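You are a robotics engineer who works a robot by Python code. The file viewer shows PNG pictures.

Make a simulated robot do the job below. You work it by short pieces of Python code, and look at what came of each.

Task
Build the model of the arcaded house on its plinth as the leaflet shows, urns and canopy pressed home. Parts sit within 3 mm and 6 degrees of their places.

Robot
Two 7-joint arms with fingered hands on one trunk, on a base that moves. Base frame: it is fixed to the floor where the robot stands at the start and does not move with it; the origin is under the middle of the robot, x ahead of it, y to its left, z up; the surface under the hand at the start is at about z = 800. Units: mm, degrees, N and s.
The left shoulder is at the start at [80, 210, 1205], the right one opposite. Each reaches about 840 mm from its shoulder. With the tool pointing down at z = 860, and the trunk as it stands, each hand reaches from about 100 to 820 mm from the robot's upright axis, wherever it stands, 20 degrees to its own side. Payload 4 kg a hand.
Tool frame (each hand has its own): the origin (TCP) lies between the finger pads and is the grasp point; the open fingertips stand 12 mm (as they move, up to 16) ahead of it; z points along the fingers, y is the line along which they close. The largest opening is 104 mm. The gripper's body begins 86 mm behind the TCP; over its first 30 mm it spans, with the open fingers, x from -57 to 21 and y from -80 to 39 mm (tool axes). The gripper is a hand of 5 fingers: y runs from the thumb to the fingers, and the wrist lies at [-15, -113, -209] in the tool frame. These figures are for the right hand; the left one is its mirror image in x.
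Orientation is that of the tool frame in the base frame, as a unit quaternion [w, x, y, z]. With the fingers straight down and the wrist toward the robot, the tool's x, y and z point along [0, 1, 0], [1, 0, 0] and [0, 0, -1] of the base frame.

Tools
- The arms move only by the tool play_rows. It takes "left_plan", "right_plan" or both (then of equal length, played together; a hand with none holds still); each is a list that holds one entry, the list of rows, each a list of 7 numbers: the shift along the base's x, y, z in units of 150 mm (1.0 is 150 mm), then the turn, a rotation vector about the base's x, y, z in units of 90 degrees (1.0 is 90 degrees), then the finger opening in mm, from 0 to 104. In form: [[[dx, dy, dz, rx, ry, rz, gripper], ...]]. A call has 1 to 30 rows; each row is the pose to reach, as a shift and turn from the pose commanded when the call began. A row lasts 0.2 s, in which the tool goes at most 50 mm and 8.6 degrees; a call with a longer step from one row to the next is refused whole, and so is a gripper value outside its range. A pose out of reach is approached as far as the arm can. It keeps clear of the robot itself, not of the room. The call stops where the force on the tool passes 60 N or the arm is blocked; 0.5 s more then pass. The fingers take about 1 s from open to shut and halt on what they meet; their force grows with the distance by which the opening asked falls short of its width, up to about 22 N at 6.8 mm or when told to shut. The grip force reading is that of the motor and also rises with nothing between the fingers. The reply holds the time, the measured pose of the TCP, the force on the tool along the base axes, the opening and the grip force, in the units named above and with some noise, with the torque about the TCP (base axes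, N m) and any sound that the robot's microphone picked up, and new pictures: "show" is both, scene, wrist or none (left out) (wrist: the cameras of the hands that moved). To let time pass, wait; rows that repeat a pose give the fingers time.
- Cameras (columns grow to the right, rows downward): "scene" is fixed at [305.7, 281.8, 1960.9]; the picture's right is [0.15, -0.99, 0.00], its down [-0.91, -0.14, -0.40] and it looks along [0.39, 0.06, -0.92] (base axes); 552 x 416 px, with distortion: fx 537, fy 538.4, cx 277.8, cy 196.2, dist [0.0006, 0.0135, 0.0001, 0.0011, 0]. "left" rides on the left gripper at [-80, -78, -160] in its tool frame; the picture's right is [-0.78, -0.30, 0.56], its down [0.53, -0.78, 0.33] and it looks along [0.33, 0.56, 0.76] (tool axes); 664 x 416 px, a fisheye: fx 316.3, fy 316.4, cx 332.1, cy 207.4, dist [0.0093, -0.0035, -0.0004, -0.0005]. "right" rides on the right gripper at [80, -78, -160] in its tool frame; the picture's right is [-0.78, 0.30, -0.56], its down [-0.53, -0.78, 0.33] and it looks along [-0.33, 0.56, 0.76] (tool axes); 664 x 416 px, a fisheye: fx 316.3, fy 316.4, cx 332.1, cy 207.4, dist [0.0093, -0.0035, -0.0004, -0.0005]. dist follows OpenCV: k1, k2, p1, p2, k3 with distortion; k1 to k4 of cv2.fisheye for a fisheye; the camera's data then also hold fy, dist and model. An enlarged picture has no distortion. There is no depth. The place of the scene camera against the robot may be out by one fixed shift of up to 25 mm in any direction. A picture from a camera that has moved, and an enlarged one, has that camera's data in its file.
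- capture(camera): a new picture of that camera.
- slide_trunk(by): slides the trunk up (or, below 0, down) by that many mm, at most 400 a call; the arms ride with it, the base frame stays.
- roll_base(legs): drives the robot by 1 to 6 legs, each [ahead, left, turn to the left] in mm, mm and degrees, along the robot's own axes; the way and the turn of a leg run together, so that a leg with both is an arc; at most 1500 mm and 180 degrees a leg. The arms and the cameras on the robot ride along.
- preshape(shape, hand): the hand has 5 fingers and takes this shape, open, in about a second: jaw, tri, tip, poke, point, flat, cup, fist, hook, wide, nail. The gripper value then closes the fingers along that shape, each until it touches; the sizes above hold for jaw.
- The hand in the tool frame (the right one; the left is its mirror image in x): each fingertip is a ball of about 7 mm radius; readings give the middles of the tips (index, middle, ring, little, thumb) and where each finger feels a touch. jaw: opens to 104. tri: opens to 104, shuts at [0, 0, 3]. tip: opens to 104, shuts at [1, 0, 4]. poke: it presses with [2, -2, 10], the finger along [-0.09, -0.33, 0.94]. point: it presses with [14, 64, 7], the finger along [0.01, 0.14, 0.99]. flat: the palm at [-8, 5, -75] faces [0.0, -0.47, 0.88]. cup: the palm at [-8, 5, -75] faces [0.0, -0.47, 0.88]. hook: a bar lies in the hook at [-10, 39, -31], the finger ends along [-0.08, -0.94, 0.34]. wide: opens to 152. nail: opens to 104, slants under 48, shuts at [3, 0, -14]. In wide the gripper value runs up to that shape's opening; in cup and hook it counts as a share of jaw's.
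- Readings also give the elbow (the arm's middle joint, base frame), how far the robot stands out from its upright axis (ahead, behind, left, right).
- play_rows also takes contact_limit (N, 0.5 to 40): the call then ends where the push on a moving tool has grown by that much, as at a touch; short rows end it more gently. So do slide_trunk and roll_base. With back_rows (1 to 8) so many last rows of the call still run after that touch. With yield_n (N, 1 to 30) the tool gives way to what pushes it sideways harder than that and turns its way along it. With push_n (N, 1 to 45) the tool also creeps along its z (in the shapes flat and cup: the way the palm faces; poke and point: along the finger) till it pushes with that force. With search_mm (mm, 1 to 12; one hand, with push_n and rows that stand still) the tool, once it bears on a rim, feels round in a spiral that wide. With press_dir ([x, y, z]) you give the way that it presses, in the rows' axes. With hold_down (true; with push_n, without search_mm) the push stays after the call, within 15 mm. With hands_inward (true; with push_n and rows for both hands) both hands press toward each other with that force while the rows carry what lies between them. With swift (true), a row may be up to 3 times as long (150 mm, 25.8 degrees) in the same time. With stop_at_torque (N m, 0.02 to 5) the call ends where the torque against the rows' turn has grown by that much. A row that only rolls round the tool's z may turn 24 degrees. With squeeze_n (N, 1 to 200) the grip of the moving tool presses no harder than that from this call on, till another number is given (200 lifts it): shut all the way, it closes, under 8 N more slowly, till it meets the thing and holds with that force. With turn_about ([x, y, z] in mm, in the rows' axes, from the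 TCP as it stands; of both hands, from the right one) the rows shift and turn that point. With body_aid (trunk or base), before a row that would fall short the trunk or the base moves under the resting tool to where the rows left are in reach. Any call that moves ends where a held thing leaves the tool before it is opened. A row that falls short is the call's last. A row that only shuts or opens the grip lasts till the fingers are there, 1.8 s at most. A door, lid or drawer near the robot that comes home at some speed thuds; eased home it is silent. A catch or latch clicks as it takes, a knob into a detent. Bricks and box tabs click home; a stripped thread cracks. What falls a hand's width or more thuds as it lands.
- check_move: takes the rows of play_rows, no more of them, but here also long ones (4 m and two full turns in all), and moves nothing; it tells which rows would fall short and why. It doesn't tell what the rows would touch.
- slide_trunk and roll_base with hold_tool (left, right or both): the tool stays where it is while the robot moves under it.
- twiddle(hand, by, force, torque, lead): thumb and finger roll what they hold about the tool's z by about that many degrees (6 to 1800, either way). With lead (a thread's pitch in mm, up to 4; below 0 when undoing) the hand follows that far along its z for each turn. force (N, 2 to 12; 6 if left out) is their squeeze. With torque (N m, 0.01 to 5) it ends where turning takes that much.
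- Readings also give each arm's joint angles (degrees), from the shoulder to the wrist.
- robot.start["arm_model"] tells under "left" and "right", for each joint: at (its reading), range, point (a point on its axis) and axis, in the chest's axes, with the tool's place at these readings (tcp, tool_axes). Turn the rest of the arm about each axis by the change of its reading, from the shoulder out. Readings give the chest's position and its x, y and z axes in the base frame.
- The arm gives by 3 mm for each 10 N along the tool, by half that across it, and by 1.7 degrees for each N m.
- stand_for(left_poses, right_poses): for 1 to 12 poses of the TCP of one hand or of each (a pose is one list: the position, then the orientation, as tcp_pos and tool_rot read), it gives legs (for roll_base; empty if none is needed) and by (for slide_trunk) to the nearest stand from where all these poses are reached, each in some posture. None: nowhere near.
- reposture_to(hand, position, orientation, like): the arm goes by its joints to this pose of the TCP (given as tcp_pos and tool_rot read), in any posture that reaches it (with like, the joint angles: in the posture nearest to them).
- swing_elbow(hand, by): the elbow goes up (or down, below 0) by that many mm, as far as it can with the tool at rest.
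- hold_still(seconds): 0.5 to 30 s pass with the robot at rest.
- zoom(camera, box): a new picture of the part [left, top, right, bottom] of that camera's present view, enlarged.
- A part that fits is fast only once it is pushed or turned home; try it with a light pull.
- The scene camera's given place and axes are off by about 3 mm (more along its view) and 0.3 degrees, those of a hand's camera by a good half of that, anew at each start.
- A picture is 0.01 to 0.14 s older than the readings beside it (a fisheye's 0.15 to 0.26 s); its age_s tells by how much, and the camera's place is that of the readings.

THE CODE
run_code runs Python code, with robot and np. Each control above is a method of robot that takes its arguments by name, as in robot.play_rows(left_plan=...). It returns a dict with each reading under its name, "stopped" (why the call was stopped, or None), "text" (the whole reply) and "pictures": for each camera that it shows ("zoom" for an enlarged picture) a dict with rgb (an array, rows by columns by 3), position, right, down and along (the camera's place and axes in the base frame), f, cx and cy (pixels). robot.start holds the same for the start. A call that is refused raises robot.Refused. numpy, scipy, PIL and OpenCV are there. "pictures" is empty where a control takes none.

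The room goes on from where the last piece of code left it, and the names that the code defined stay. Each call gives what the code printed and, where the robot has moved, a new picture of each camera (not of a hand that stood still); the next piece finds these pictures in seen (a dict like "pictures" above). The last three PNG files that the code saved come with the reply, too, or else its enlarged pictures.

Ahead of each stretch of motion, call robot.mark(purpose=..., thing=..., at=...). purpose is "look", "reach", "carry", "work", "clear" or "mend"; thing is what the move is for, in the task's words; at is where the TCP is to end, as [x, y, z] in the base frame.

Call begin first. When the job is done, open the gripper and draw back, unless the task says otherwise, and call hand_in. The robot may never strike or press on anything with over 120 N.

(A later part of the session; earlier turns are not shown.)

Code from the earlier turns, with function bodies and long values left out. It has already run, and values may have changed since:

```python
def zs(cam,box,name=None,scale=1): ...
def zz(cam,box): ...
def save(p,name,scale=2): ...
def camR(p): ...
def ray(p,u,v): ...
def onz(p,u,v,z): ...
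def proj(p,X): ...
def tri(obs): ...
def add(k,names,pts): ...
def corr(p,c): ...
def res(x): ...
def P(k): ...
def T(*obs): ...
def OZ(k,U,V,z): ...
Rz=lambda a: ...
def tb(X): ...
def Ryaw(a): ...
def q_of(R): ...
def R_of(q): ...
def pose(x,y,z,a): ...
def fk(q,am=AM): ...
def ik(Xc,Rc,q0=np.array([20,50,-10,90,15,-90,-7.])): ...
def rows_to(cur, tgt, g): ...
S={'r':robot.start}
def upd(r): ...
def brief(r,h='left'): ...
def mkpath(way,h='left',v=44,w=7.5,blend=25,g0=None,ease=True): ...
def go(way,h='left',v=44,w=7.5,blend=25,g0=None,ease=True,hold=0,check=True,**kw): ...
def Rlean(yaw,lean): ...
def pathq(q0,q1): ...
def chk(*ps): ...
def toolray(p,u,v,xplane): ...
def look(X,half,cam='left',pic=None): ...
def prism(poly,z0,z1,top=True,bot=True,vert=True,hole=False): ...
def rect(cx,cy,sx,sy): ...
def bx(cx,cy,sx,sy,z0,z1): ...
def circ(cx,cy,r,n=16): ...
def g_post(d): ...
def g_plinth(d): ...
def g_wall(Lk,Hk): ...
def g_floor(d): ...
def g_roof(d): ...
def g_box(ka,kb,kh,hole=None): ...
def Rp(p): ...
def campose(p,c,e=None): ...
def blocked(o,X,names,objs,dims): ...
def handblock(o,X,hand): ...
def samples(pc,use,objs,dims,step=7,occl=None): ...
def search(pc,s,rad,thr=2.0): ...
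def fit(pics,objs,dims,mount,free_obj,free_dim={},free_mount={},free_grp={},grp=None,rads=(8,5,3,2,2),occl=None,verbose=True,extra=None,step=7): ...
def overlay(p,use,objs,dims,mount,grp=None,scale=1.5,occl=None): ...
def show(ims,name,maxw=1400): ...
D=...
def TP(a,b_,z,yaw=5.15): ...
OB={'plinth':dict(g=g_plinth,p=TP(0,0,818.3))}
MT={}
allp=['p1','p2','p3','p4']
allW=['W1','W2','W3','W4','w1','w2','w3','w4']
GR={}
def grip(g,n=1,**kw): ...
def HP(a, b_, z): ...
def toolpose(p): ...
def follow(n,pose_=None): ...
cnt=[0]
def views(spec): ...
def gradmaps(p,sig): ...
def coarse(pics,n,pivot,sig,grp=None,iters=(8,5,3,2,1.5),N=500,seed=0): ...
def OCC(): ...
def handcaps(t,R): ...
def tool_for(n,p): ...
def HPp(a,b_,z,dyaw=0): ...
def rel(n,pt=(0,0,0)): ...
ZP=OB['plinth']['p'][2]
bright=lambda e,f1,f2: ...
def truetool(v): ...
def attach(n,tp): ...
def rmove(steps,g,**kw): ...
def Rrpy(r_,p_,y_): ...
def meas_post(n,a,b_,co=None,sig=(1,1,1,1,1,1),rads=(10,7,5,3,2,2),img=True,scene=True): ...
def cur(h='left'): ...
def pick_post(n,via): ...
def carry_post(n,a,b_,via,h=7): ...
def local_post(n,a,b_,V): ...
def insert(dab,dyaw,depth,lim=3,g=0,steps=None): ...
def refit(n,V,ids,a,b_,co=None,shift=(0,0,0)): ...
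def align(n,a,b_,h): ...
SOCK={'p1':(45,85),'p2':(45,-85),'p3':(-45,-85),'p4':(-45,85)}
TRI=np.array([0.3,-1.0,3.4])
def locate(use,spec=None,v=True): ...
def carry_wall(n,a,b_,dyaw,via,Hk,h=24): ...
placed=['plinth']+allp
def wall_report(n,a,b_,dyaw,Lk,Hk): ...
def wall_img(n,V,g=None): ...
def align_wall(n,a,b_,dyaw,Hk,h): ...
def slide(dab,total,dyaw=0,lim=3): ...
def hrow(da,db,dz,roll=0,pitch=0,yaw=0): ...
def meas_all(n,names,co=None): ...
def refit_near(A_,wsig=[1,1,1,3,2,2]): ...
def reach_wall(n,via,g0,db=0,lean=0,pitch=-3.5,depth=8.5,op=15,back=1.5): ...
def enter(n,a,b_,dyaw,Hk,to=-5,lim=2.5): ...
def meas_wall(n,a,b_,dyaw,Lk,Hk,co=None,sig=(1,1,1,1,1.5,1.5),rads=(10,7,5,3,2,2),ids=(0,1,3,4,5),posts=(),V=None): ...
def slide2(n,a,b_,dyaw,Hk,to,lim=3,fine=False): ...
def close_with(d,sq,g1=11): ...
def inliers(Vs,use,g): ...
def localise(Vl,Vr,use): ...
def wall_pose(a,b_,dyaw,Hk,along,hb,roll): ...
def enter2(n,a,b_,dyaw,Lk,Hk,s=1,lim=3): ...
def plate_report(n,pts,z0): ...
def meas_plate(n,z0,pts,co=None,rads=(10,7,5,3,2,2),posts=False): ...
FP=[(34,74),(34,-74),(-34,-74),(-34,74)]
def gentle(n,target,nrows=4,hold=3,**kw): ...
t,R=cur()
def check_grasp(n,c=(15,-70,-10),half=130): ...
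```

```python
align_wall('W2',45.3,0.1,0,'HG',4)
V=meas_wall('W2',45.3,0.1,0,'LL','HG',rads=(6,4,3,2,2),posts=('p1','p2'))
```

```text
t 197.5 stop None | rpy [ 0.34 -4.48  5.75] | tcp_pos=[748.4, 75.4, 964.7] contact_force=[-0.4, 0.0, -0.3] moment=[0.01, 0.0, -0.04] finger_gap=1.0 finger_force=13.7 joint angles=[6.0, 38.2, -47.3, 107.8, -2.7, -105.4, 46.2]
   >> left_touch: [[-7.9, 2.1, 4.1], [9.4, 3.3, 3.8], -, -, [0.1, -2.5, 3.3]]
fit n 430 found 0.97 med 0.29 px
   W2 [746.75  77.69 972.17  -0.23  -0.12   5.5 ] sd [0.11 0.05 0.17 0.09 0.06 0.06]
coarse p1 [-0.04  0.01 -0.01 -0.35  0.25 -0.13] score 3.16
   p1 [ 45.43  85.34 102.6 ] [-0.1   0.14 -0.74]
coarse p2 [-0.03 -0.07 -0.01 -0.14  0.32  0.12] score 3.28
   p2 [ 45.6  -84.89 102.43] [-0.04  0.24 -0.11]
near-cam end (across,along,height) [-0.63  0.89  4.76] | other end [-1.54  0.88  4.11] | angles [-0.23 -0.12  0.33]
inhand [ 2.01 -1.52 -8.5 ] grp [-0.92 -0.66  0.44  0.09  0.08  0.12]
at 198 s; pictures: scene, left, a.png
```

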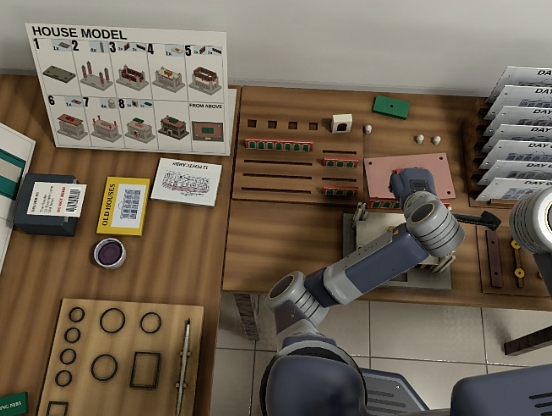

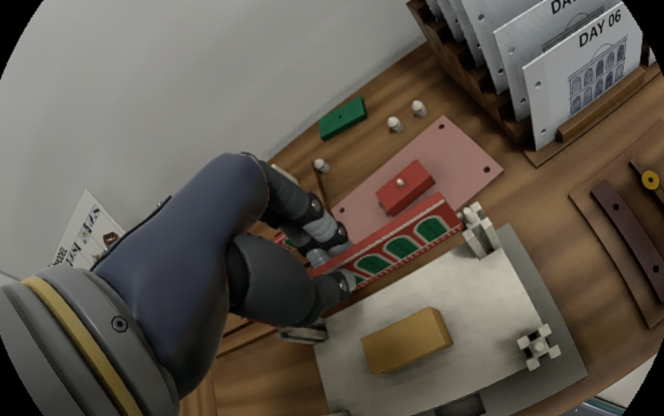

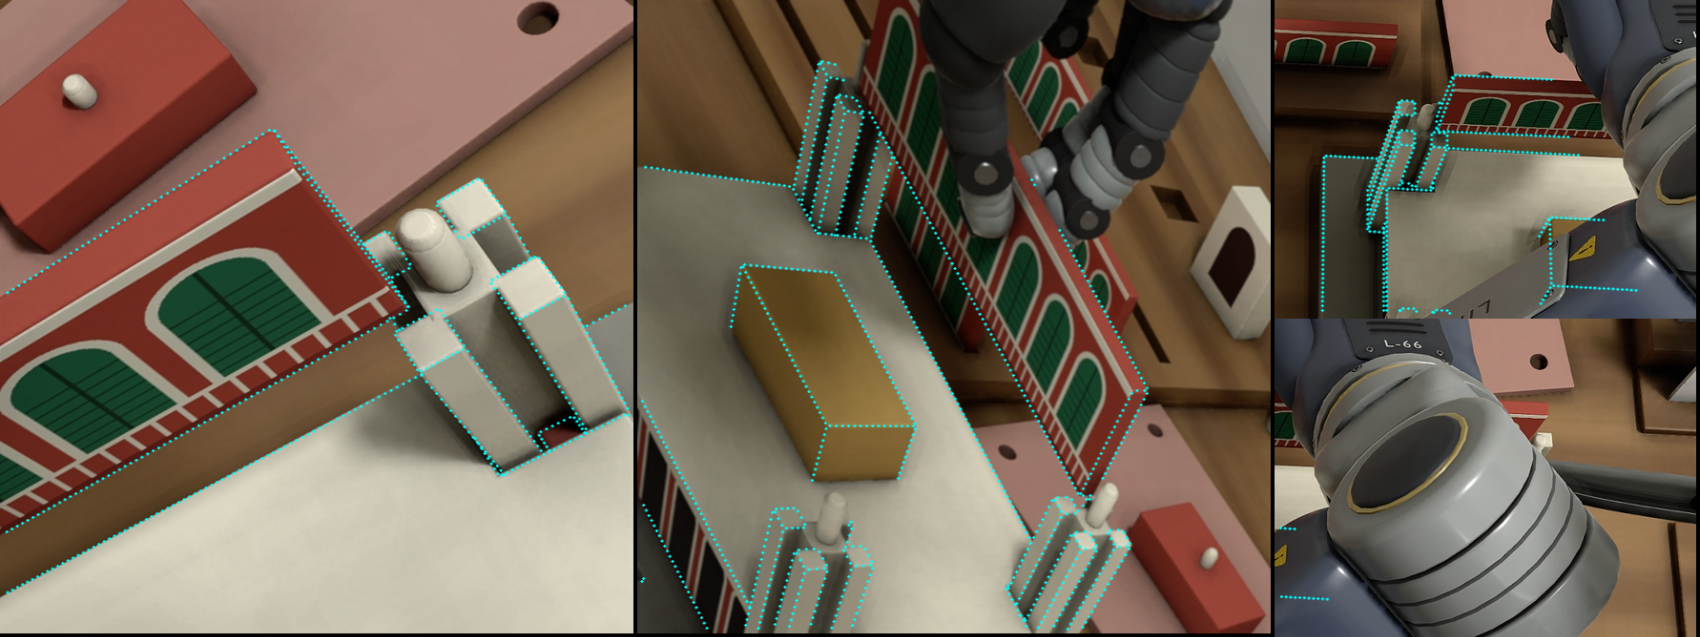

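```python
enter2('W2',45.5,0.2,0,'LL','HG')
V=meas_wall('W2',45.5,0.2,0,'LL','HG',co=[.7,.7,.7,1.5,1,1],rads=(6,4,3,2,2),posts=('p1','p2'))
```

```text
t 200.1 stop None | rpy [ 0.52 -4.16  5.82] | tcp_pos=[749.9, 74.0, 952.1] contact_force=[-0.4, 0.4, -0.6] moment=[0.03, 0.01, 0.03] finger_gap=0.8 finger_force=14.0 joint angles=[6.2, 37.0, -47.7, 106.6, -3.3, -103.7, 46.2]
   >> left_touch: [[-7.8, 2.4, 3.8], [10.1, 1.5, 3.6], -, -, [1.1, -3.3, 2.9]]
coarse W2 [-0.22  0.24  0.22  0.27 -0.51  0.08] score 3.73
fit n 369 found 0.97 med 0.15 px
   W2 [748.76  76.23 962.02   0.59  -0.29   5.82] sd [0.12 0.05 0.19 0.13 0.06 0.07]
coarse p1 [ 0.01  0.03  0.04 -0.25  0.25 -0.52] score 3.29
   p1 [ 45.41  85.3  102.41] [-0.06  0.16 -0.49]
coarse p2 [ 0.06  0.09  0.08 -0.02  0.89  0.18] score 3.43
   p2 [ 46.66 -84.98 102.6 ] [0.02 0.83 0.09]
near-cam end (across,along,height) [ 1.61 -0.18 -6.54] | other end [-0.2  -0.2  -4.89] | angles [ 0.59 -0.29  0.65]
inhand [ 1.92 -1.71 -8.71] grp [-0.85 -1.13 -0.18  0.08  0.07  0.05]
at 200 s; pictures: scene, left, a.png
```

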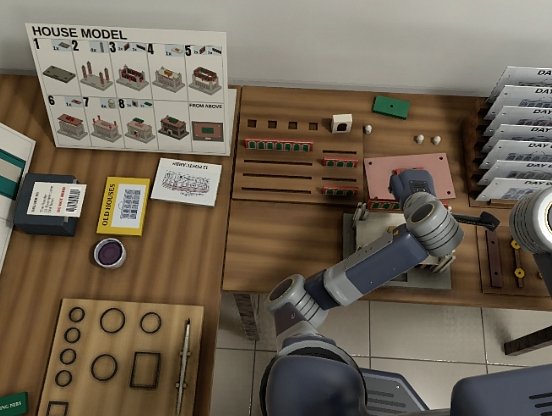

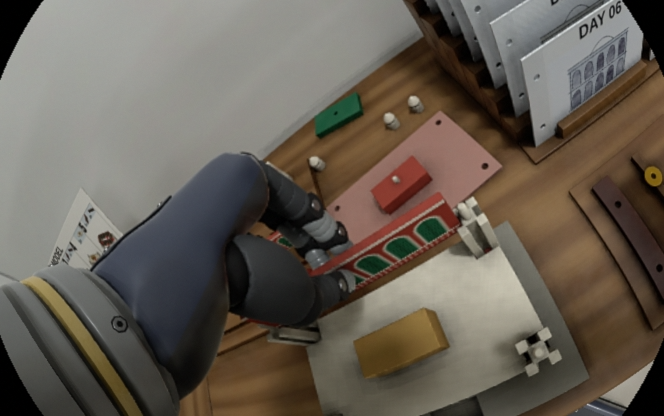

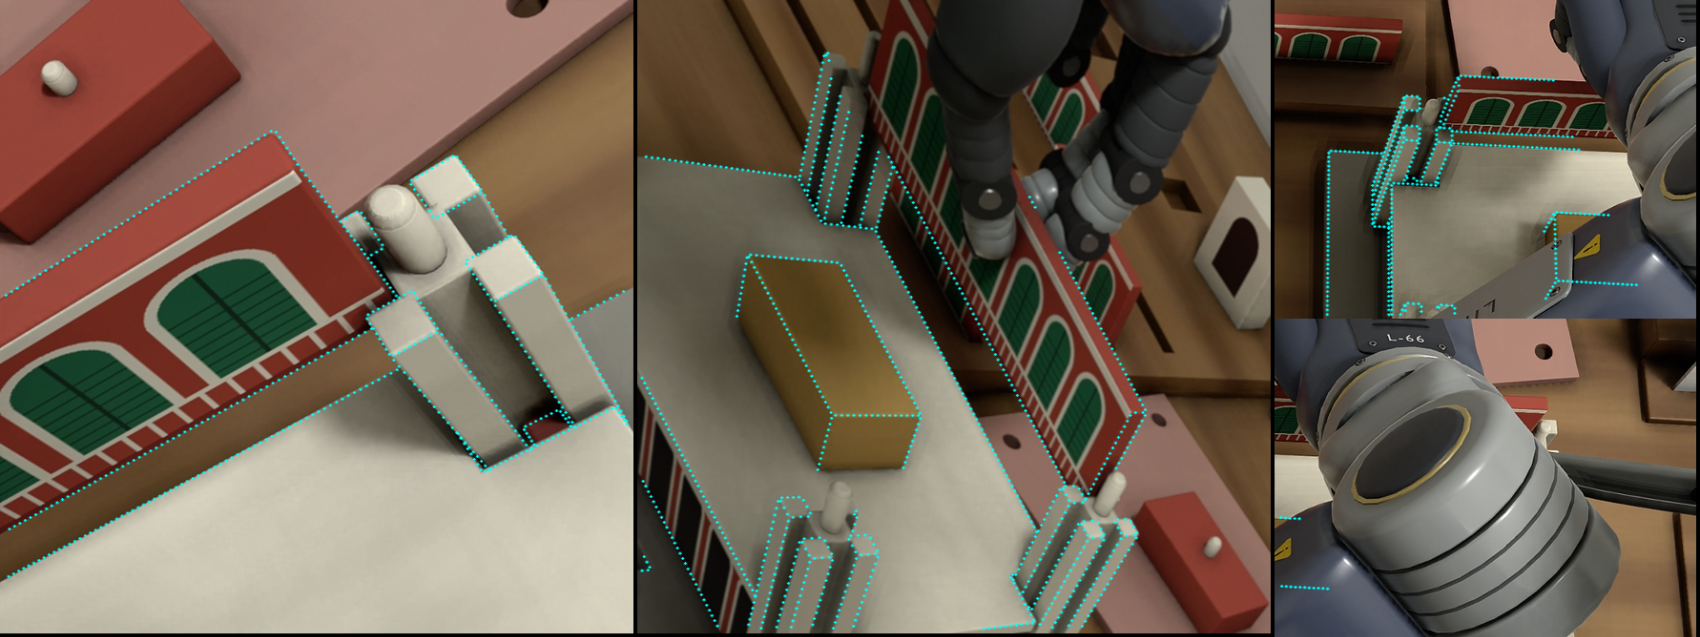

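```python
slide2('W2',45.3,0.1,0,'HG',56,fine=True)
V=meas_wall('W2',45.3,0.1,0,'LL','HG',co=[.7,.7,.7,1.5,1,1],rads=(6,4,3,2,2),posts=('p1','p2'))
```

```text
corr [-0.79  0.38  0.01] [-0.62  0.23 -0.65]
t 203.0 stop stopped in row 12 (left hand): the force on the tool changed by as much as was asked; the commanded pose now lies on the row's line, as far along as the tool got | rpy [ 0.06 -3.98  5.27] | tcp_pos=[749.5, 74.2, 914.2] contact_force=[-0.4, -0.3, -0.6] moment=[-0.01, -0.01, 0.02] finger_gap=0.1 finger_force=14.4 joint angles=[9.6, 30.8, -51.1, 104.9, -6.2, -96.1, 46.5]
   >> left_touch: [[-8.0, 1.4, 4.1], [9.8, 2.0, 3.3], -, -, [1.2, -4.1, 3.2]]
went down 39.2461948834507
coarse W2 [ 0.03  0.29 -0.02 -0.22  0.2   0.03] score 4.22
fit n 285 found 0.95 med 0.18 px
   W2 [748.18  76.27 922.87  -0.3    0.02   5.35] sd [0.2  0.06 0.37 0.38 0.09 0.19]
coarse p1 [-0.02 -0.    0.03 -0.31 -0.   -0.23] score 3.48
   p1 [ 45.28  85.26 102.41] [-0.04  0.1  -0.32]
coarse p2 [ 0.06 -0.01  0.11 -0.12  0.48  0.15] score 3.58
   p2 [ 45.88 -84.84 102.63] [-0.17  0.35 -0.15]
near-cam end (across,along,height) [  0.33  -0.71 -44.45] | other end [ -0.15  -0.71 -45.29] | angles [-0.3   0.02  0.17]
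inhand [ 2.1  -1.95 -9.33] grp [-1.02 -0.76 -0.45  0.11  0.09 -0.09]
at 203 s; pictures: scene, left, a.png
```

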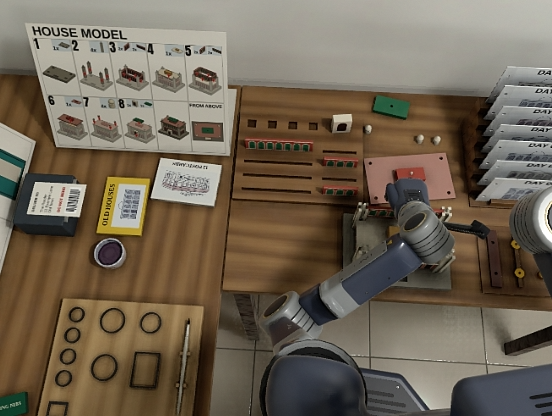

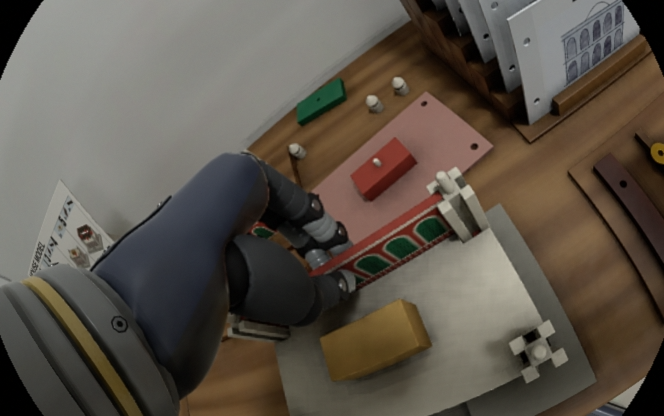

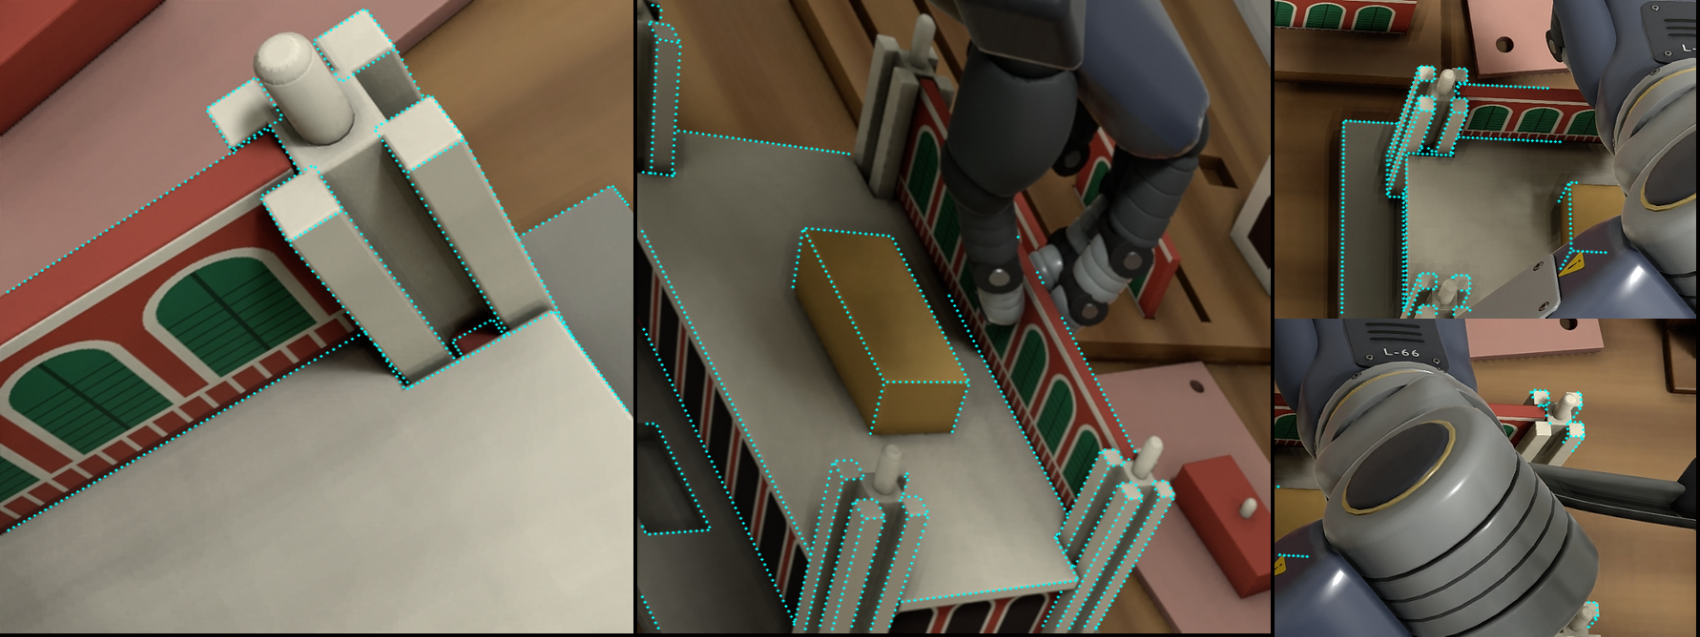

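```python
import inspect
print(cur())
print({k:(np.round(v['p'],1)) for k,v in OB.items()})
print(D)
print(placed)
```

```text
(array([750.95,  74.39, 913.7 ]), array([[-0.09,  0.99,  0.07],
       [ 1.  ,  0.09,  0.  ],
       [-0.  ,  0.07, -1.  ]]))
{'plinth': array([702.9,  72.6, 819.7,   0. ,   0. ,   5.2]), 'p1': array([740.3, 161.5, 922.2,  -0. ,   0.1,   4.9]), 'p2': array([756.3,  -7.8, 922.4,  -0.2,   0.4,   5. ]), 'p3': array([665.8, -16.2, 922.1,   0. ,   0. ,   5.2]), 'p4': array([650.4, 153.1, 922.1,   0. ,   0. ,   5.2]), 'W1': array([747.7,  76.6, 869.2,   0. ,   0. ,   5.2]), 'W2': array([748.2,  76.3, 922.9,  -0.3,   0. ,   5.3]), 'W3': array([658.9,  68.5, 869.9,  -0.2,   0. ,   4.9]), 'W4': array([910.3, 362.7, 850.4,   0. ,   0.2,   5.2]), 'w1': array([811.8, 207.9, 849.9,   0. ,   0. ,   5.3]), 'w2': array([710.8, -12.3, 869.2,   0. ,   0. , -84.8]), 'w3': array([883.6, 214.4, 850.1,   0. ,   0. ,   5.2]), 'w4': array([695.2, 157.5, 869.2,   0. ,   0. , -84.8]), 'floor': array([702.9,  72.6, 875.7,   0. ,   0. ,   5.2]), 'roof': array([879.7,  49.6, 805.3,   0. ,   0. ,  12.9]), 'porch': array([982.5, 222.6, 863.9,   0. ,   0. ,  12.4]), 'rack': array([887.6, 314. , 812. ,   0. ,   0. ,   5.2])}
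{'pw': 19.8, 'pg': 7.0, 'pL': 112.4, 'ao': -10.044152911667172, 'PA': 159.99811357097994, 'PB': 230.39874848400243, 'ha': 45, 'hb': 85, 'sk': 20.756258450404676, 'sa': -69.03207538826008, 'sw': 20.707348476856016, 'sl': 44.838383889838816, 'wt': 5.65, 'LL': 158.8229261933615, 'LS': 78.8, 'HD': 49.5, 'HG': 45.5, 'fa': 108.03309828722696, 'fb': 188.49928586044254, 'fa2': 68.44360505679234, 'fb2': 148.85571954863977, 'fh': 25.89885952537119, 'ra': 117.90210419260868, 'rb': 198.15660122588199, 'rba': 31.858003129416566, 'rbb': 63.51430858038905, 'rh': 19.854628409087763, 'rr': 3.70141682480956, 'poa': 20, 'pob': 44, 'poh': 51.9998332955448, 'ca': 44, 'cb': 80, 'ch': 10, 'cr': 3}
['plinth', 'p1', 'p2', 'p3', 'p4', 'W1', 'W3', 'w2', 'w4', 'floor']
at 203 s; pictures: none, as the robot has not moved
```

```python
a=robot.capture(camera='scene')['pictures']['scene']; save(a,'a.png',2)
b=robot.capture(camera='left')['pictures']['left']; save(b,'b.png',1.6)
```

```text
at 203 s; pictures: a.png, b.png
```

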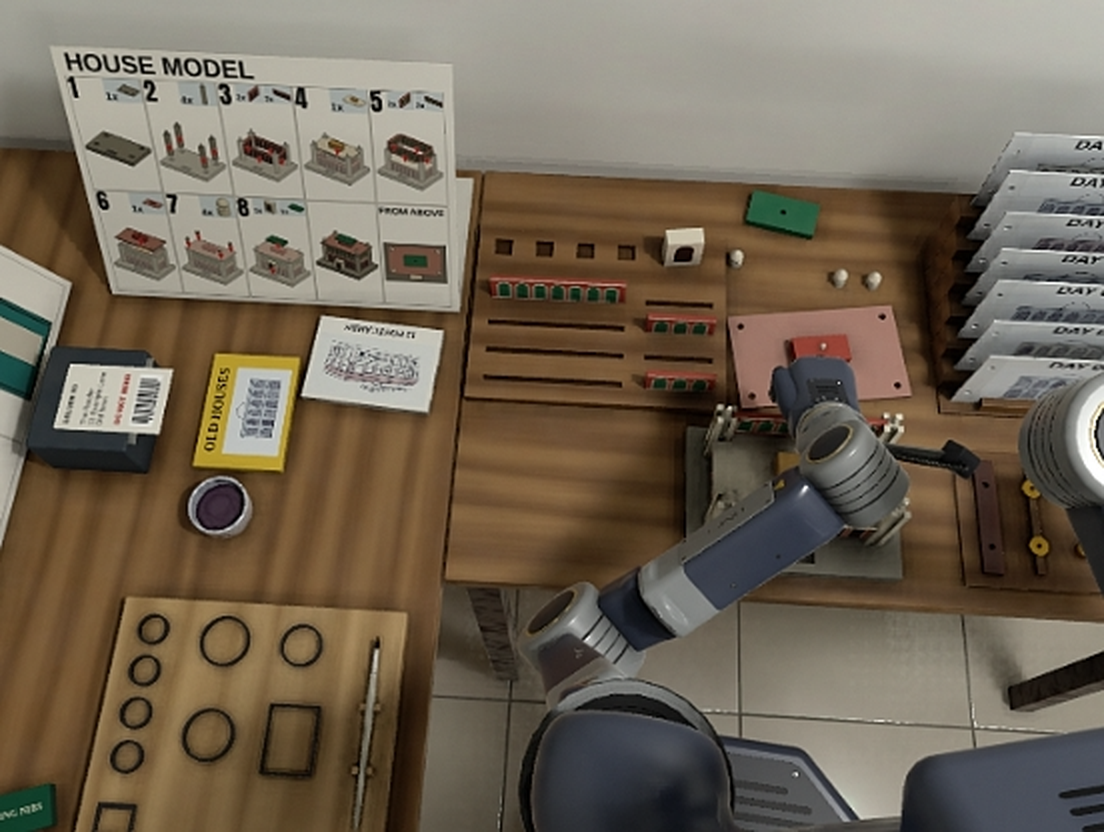

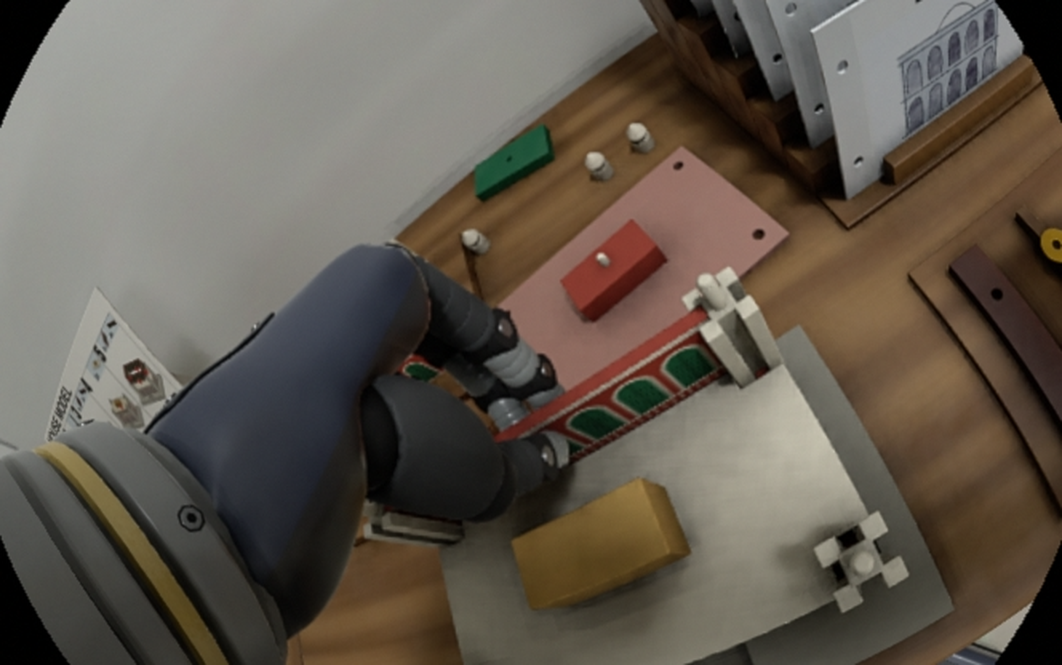

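```python
robot.mark(purpose='clear',thing='far green wall',at=[750,74,965])
grip(18)
OB['W2']['p'][:]=HPp(45.3,0.1,ZP+56+D['HG']); placed.append('W2')
for pn in allp: OB[pn]['p'][:]=HPp(*SOCK[pn],ZP-10+D['pL'])
t,R=cur()
r=reach_wall('W4',via=[(t+[0,0,30],R,18),(t+[2,4,62],R,19),(np.array([850,240,965.]),None,19)],g0=18,pitch=-3,depth=10,op=19,back=0)
X=check_grasp('W4')
```

```text
t 204.5 stop None | rpy [ 0.05 -4.14  5.27] | tcp_pos=[748.9, 74.5, 914.1] contact_force=[0.9, -0.2, -0.8] moment=[0.01, 0.02, -0.01] finger_gap=17.1 finger_force=0.1 joint angles=[9.7, 30.6, -51.2, 105.1, -6.4, -96.1, 46.5]
   tips [-8.5, 15.4, 4.7] [-0.2, -17.1, 3.3]
t 208.5 stop None | rpy [-0.05 -3.    4.95] | tcp_pos=[910.0, 363.1, 842.9] contact_force=[0.0, -1.1, 0.2] moment=[0.03, 0.02, 0.02] finger_gap=17.4 finger_force=0.1 joint angles=[33.1, 41.7, -30.9, 64.9, 20.3, -61.3, 0.4]
fit n 51 found 1.00 med 0.14 px
   W4 [910.32 362.64 850.38   0.     0.18   5.15] sd [0.23 0.13 0.3  0.16]
pinch rel. to wall top centre [  0.37   1.67 -13.3 ] grp [ 0.16 -0.93  1.19 -0.01  0.06  0.08]
at 208 s; pictures: scene, left, a.png
```

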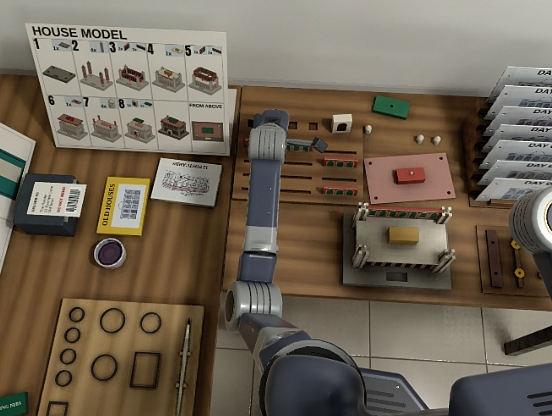

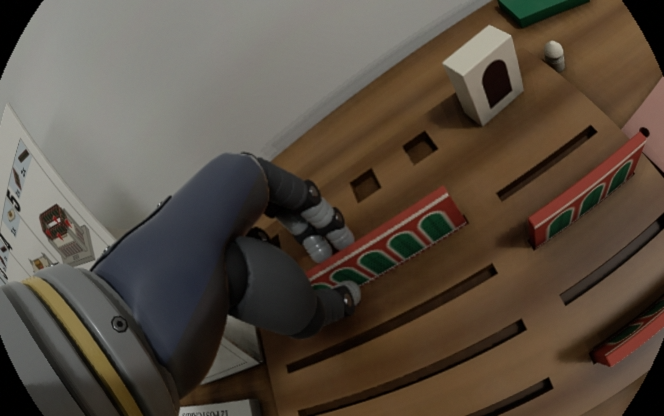

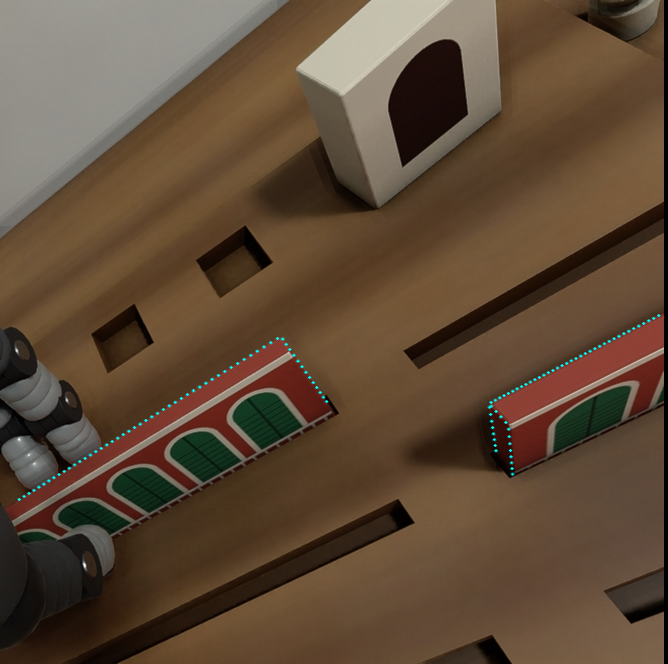

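```python
r=close_with((0,0,0),14)
r=carry_wall('W4',-44.9,0.1,0,[(np.array([800,230,1000.]),.5)],'HG',h=22)
V=meas_wall('W4',-44.9,0.1,0,'LL','HG',co=[1.5,1,1,1.5,3,2])
```

```text
t 210.2 stop None | rpy [-0.05 -3.    4.95] | tcp_pos=[909.9, 363.1, 842.7] contact_force=[-0.4, -0.2, -0.3] moment=[0.0, 0.02, -0.02] finger_gap=5.4 finger_force=14.3 joint angles=[33.1, 41.7, -31.0, 64.8, 20.3, -61.3, 0.3]
   >> left_touch: [[-8.0, 1.8, 2.8], [9.1, 2.1, 2.7], -, -, [0.1, -3.9, 3.5]]
t 214.2 stop None | rpy [ 0.03 -2.92  5.19] | tcp_pos=[658.3, 68.6, 983.0] contact_force=[0.5, 0.4, -0.6] moment=[-0.02, 0.01, 0.03] finger_gap=3.7 finger_force=14.3 joint angles=[18.2, 62.1, -78.6, 122.4, 26.6, -115.7, 83.3]
   >> left_touch: [[-7.9, 0.8, 1.3], [7.2, 1.1, 3.5], -, -, [0.3, -4.7, 2.4]]
coarse W4 [-3.28 -0.1  -0.2  -0.26 -1.66  1.53] score 3.50
fit n 415 found 0.89 med 0.20 px
   W4 [655.59  67.26 992.34  -0.02  -1.66   7.01] sd [0.12 0.04 0.19 0.11 0.06 0.06]
near-cam end (across,along,height) [ 1.16 -1.04 24.65] | other end [-3.95 -1.12 24.59] | angles [-0.02 -1.66  1.84]
inhand [ -1.6   -4.16 -11.4 ] grp [-0.04  0.14  1.08 -0.09  0.2  -0.02]
at 214 s; pictures: scene, left, a.png
```

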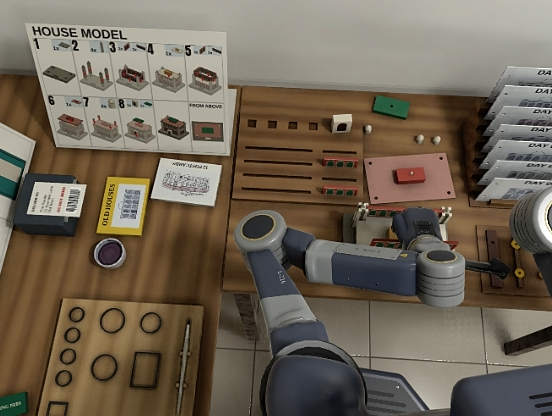

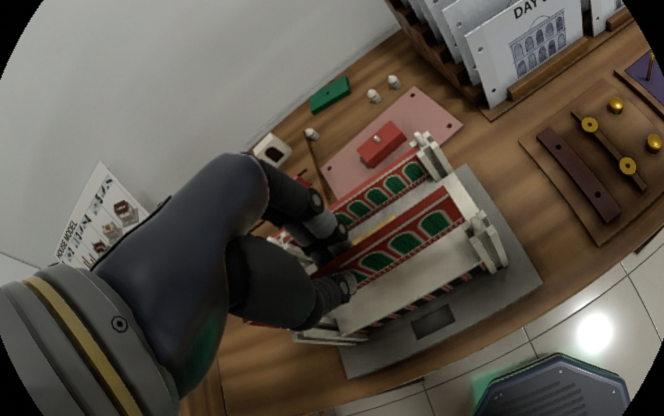

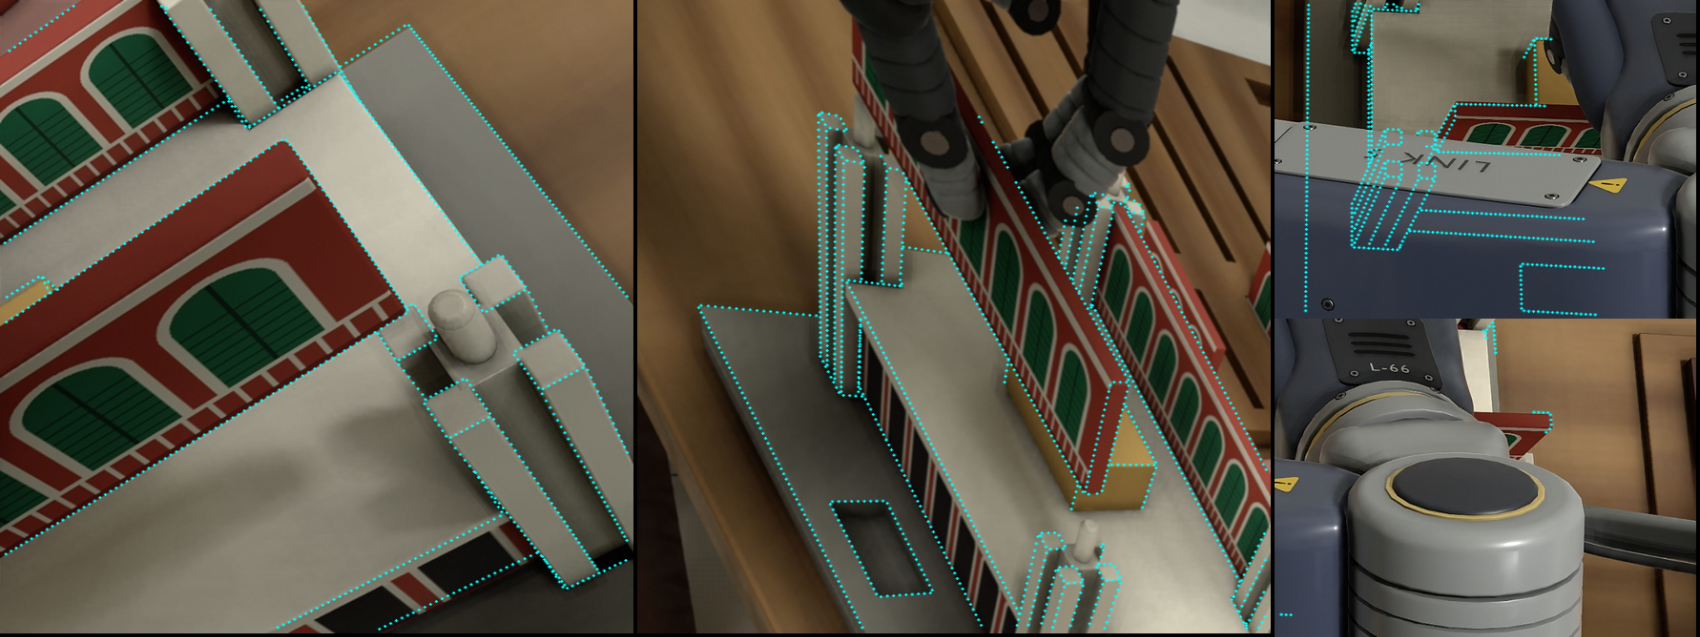

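```python
r=align_wall('W4',-44.9,0.1,0,'HG',4)
V=meas_wall('W4',-44.9,0.1,0,'LL','HG',rads=(6,4,3,2,2),posts=('p3','p4'))
```

```text
t 215.4 stop None | rpy [ 0.2  -1.55  3.32] | tcp_pos=[661.4, 71.0, 963.6] contact_force=[-0.5, -0.3, 0.2] moment=[-0.01, 0.03, 0.01] finger_gap=3.7 finger_force=14.0 joint angles=[21.8, 63.5, -83.8, 121.5, 28.7, -109.3, 84.4]
   >> left_touch: [[-7.6, 0.8, 2.1], [7.9, 0.8, 3.6], -, -, [0.9, -5.7, 3.2]]
fit n 391 found 0.94 med 0.28 px
   W4 [658.72  68.77 973.2   -0.37  -1.12   4.02] sd [0.14 0.04 0.26 0.11 0.07 0.06]
coarse p3 [ 0.05 -0.03  0.01 -0.01 -0.03  0.1 ] score 3.24
   p3 [-45.04 -85.05 102.31] [ 0.04  0.07 -0.03]
coarse p4 [-0.01 -0.01  0.03  1.03 -0.43 -0.1 ] score 2.07
   p4 [-45.57  83.73 102.38] [ 0.72 -0.18  0.02]
near-cam end (across,along,height) [-0.18 -0.18  5.99] | other end [ 3.03 -0.21  4.96] | angles [-0.37 -1.12 -1.15]
inhand [ -1.02  -3.57 -10.44] grp [-1.17 -0.53 -0.09  0.05  0.09  0.01]
at 215 s; pictures: scene, left, a.png
```

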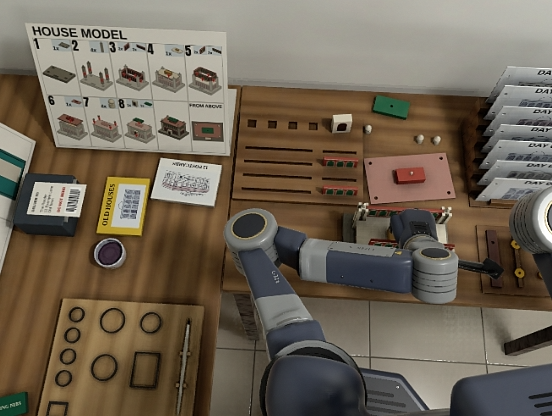

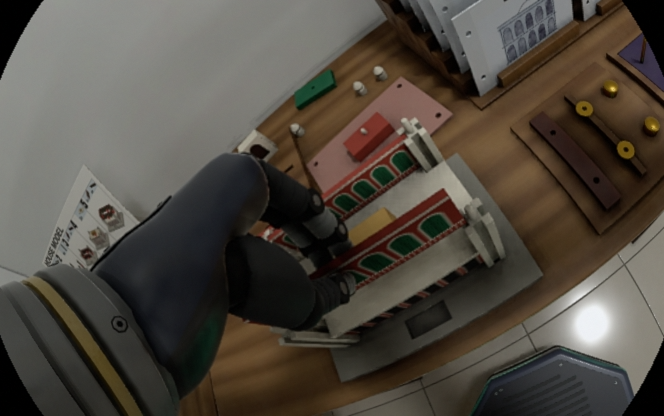

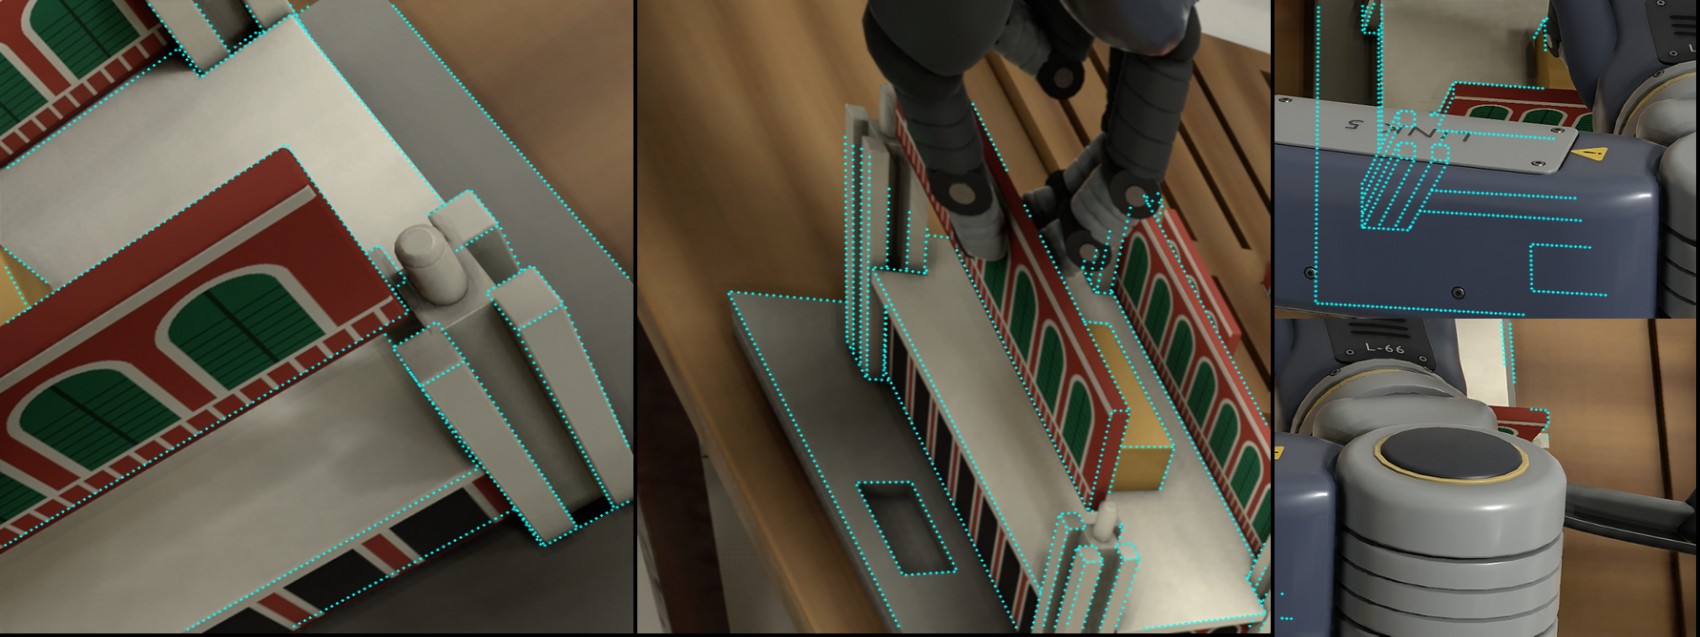

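```python
V=meas_wall('W4',-44.9,0.1,0,'LL','HG',rads=(6,4,3,2,2),posts=('p3','p4'))
print(S['r']['left_touch'] if 'left_touch' in S['r'] else '')
```

```text
fit n 389 found 0.93 med 0.38 px
   W4 [659.21  68.92 971.7   -0.46  -0.96   4.  ] sd [0.15 0.04 0.28 0.11 0.07 0.06]
coarse p3 [ 0.03 -0.05  0.01 -0.03 -0.06  0.12] score 3.20
   p3 [-45.09 -84.95 102.16] [-0.06  0.02  0.06]
coarse p4 [-0.04  0.01  0.    1.09 -0.36 -0.16] score 2.07
   p4 [-45.71  83.38 102.38] [ 0.89 -0.24 -0.01]
near-cam end (across,along,height) [ 0.16 -0.14  4.61] | other end [ 3.43 -0.18  3.32] | angles [-0.46 -0.96 -1.17]
inhand [ -1.03  -3.53 -10.32] grp [-0.89 -0.34  1.27  0.04  0.17 -0.01]
[[-7.6, 0.8, 2.1], [7.9, 0.8, 3.6], None, None, [0.9, -5.7, 3.2]]
at 215 s; pictures: a.png
```

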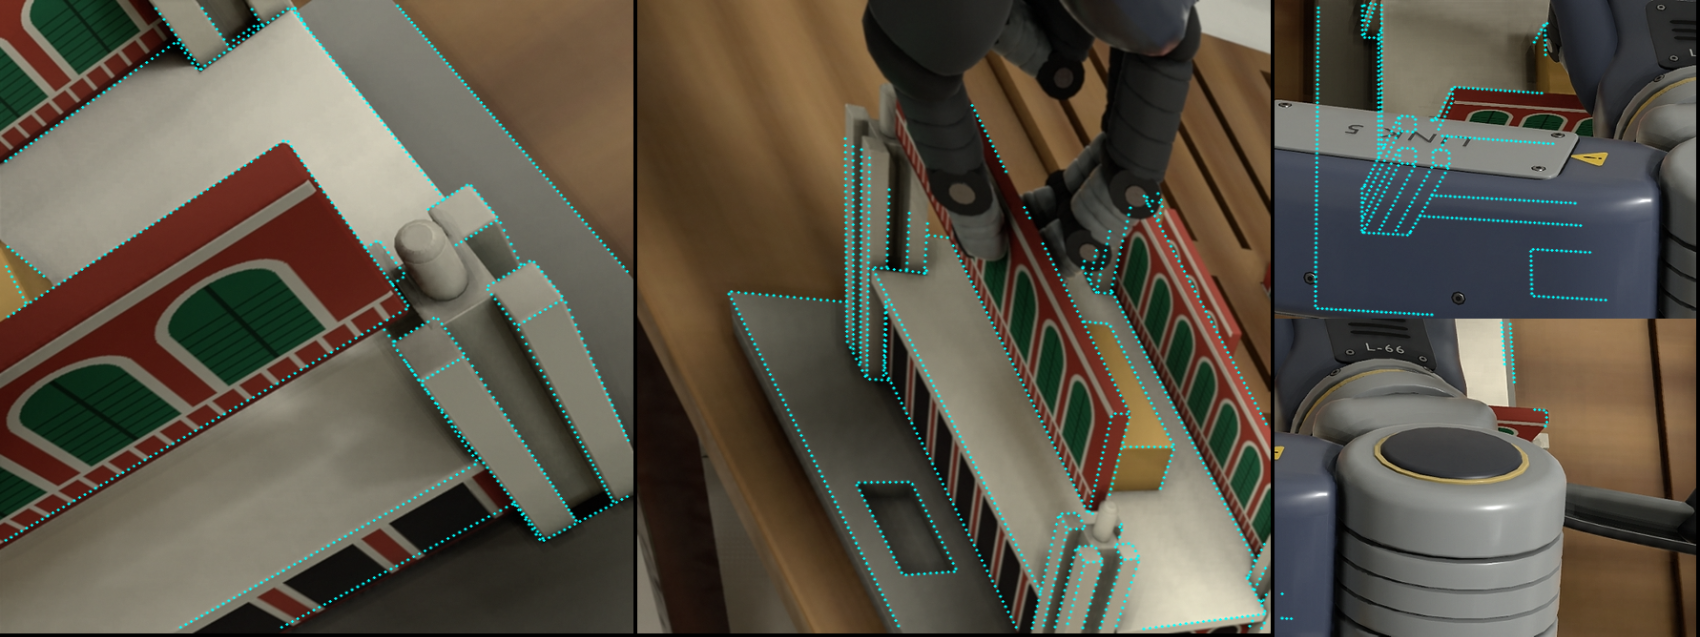

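```python
r=gentle('W4',HPp(-44.9,0.1,ZP+102.5+3.6+D['HG'],0))
V=meas_wall('W4',-44.9,0.1,0,'LL','HG',rads=(6,4,3,2,2),posts=('p3','p4'))
```

```text
corr [-1.22 -0.17 -0.41  0.39  0.99  1.18]
t 217.5 stop None | rpy [ 0.39 -0.42  4.05] | tcp_pos=[660.0, 72.0, 961.8] contact_force=[-1.3, -0.1, 0.4] moment=[-0.02, 0.03, 0.05] finger_gap=3.4 finger_force=13.9 joint angles=[21.8, 66.9, -84.8, 120.9, 33.0, -108.6, 87.4]
   >> left_touch: [[-8.1, 2.4, 3.1], [8.6, 0.6, 3.5], -, -, [0.7, -5.5, 3.4]]
fit n 393 found 0.87 med 0.28 px
   W4 [658.06  69.34 971.47   0.47   0.96   7.08] sd [0.15 0.06 0.28 0.18 0.08 0.09]
coarse p3 [ 0.01 -0.01 -0.06 -0.02 -0.04  0.42] score 3.11
   p3 [-45.07 -84.95 102.25] [-0.05  0.03  0.09]
coarse p4 [-0.02  0.03  0.05 -0.24 -0.    0.43] score 2.14
   p4 [-44.73  85.89 102.39] [-0.39  0.26  0.22]
near-cam end (across,along,height) [1.78 1.15 3.08] | other end [-3.47  1.05  4.4 ] | angles [0.47 0.96 1.9 ]
inhand [ -0.91  -3.87 -10.74] grp [ 0.32 -1.14  1.27  0.07  0.18 -0.04]
at 218 s; pictures: scene, a.png
```

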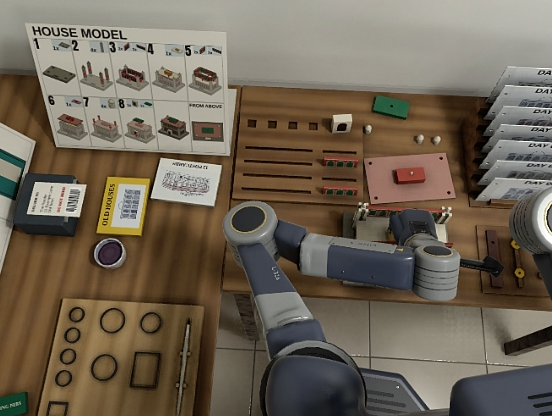

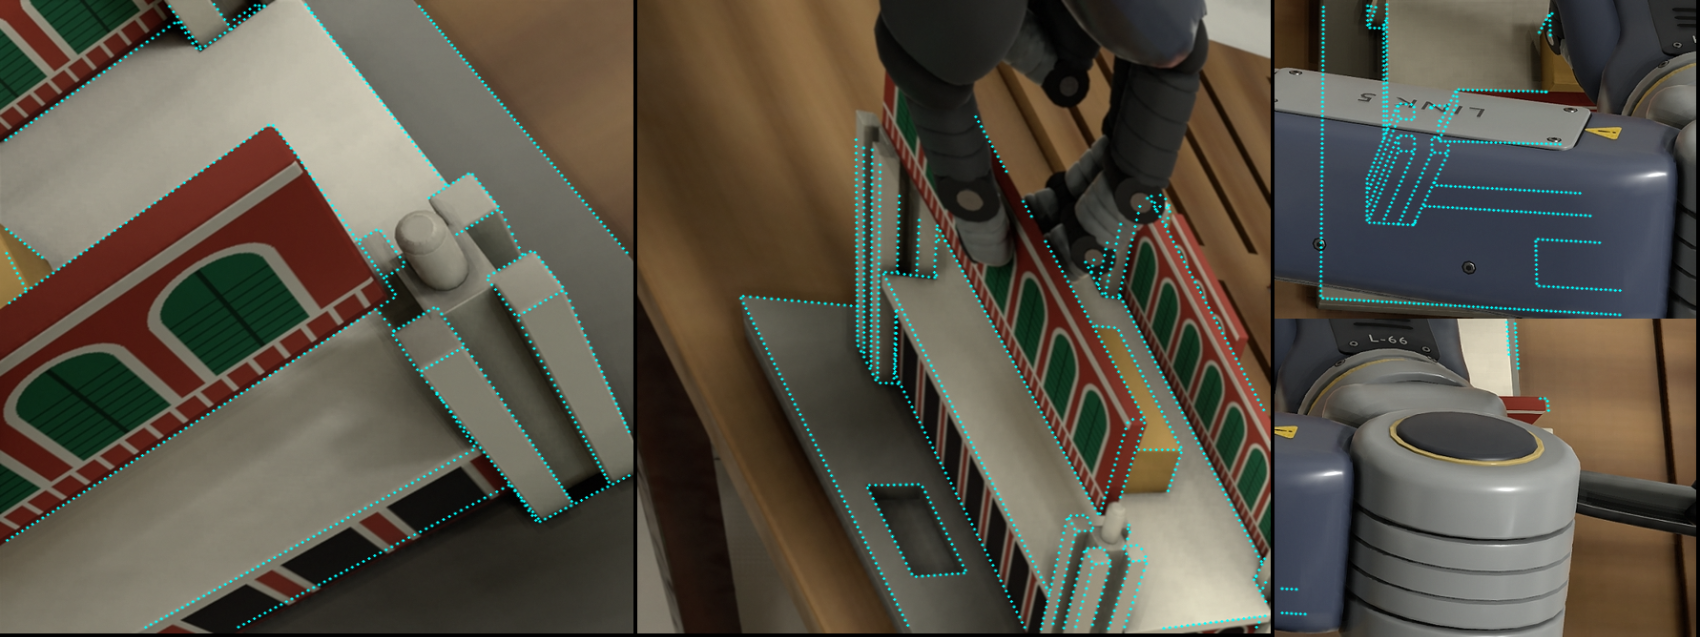

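```python
def qmeas(n,a,b_,dyaw,Lk,Hk,**k):
    return meas_wall(n,a,b_,dyaw,Lk,Hk,rads=(8,6,4,3,2,2),**k)
for i in range(2):
    r=upd(robot.hold_still(seconds=0.7)); print(r['time'],r['left_fingertips'],r['left_finger_gap'],r['left_finger_force'])
    V=qmeas('W4',-44.9,0.1,0,'LL','HG',co=[1,.5,.5,.7,1,1.5])
```

```text
218.2 [[-7.6, 6.3, 2.8], [9.0, 4.6, 2.4], [25.5, -5.5, -65.3], [37.0, -5.7, -71.5], [0.9, -10.4, 2.7]] 3.4 14.3
coarse W4 [-0.    0.24 -0.03  0.71  0.12  0.39] score 3.82
fit n 397 found 0.92 med 0.22 px
   W4 [657.97  70.15 971.15   1.62   1.16   7.6 ] sd [0.13 0.05 0.24 0.12 0.06 0.06]
near-cam end (across,along,height) [2.25 2.91 1.19] | other end [-4.37  2.7   5.68] | angles [1.62 1.16 2.42]
inhand [ -0.92  -3.9  -11.06] grp [-0.21 -0.71  2.15  0.03  0.22 -0.04]
218.9 [[-7.6, 6.3, 2.8], [9.0, 4.6, 2.4], [25.5, -5.5, -65.3], [37.0, -5.7, -71.5], [0.9, -10.4, 2.7]] 3.4 13.9
coarse W4 [-0.03 -0.04 -0.1  -0.05 -0.13  0.05] score 3.90
fit n 395 found 0.91 med 0.21 px
   W4 [658.    70.16 971.24   1.65   1.17   7.62] sd [0.13 0.05 0.24 0.12 0.07 0.06]
near-cam end (across,along,height) [2.31 2.93 1.25] | other end [-4.37  2.73  5.81] | angles [1.65 1.17 2.45]
inhand [ -0.93  -3.89 -11.04] grp [-0.25 -0.77  2.09  0.03  0.22 -0.05]
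at 219 s; pictures: scene, a.png
```

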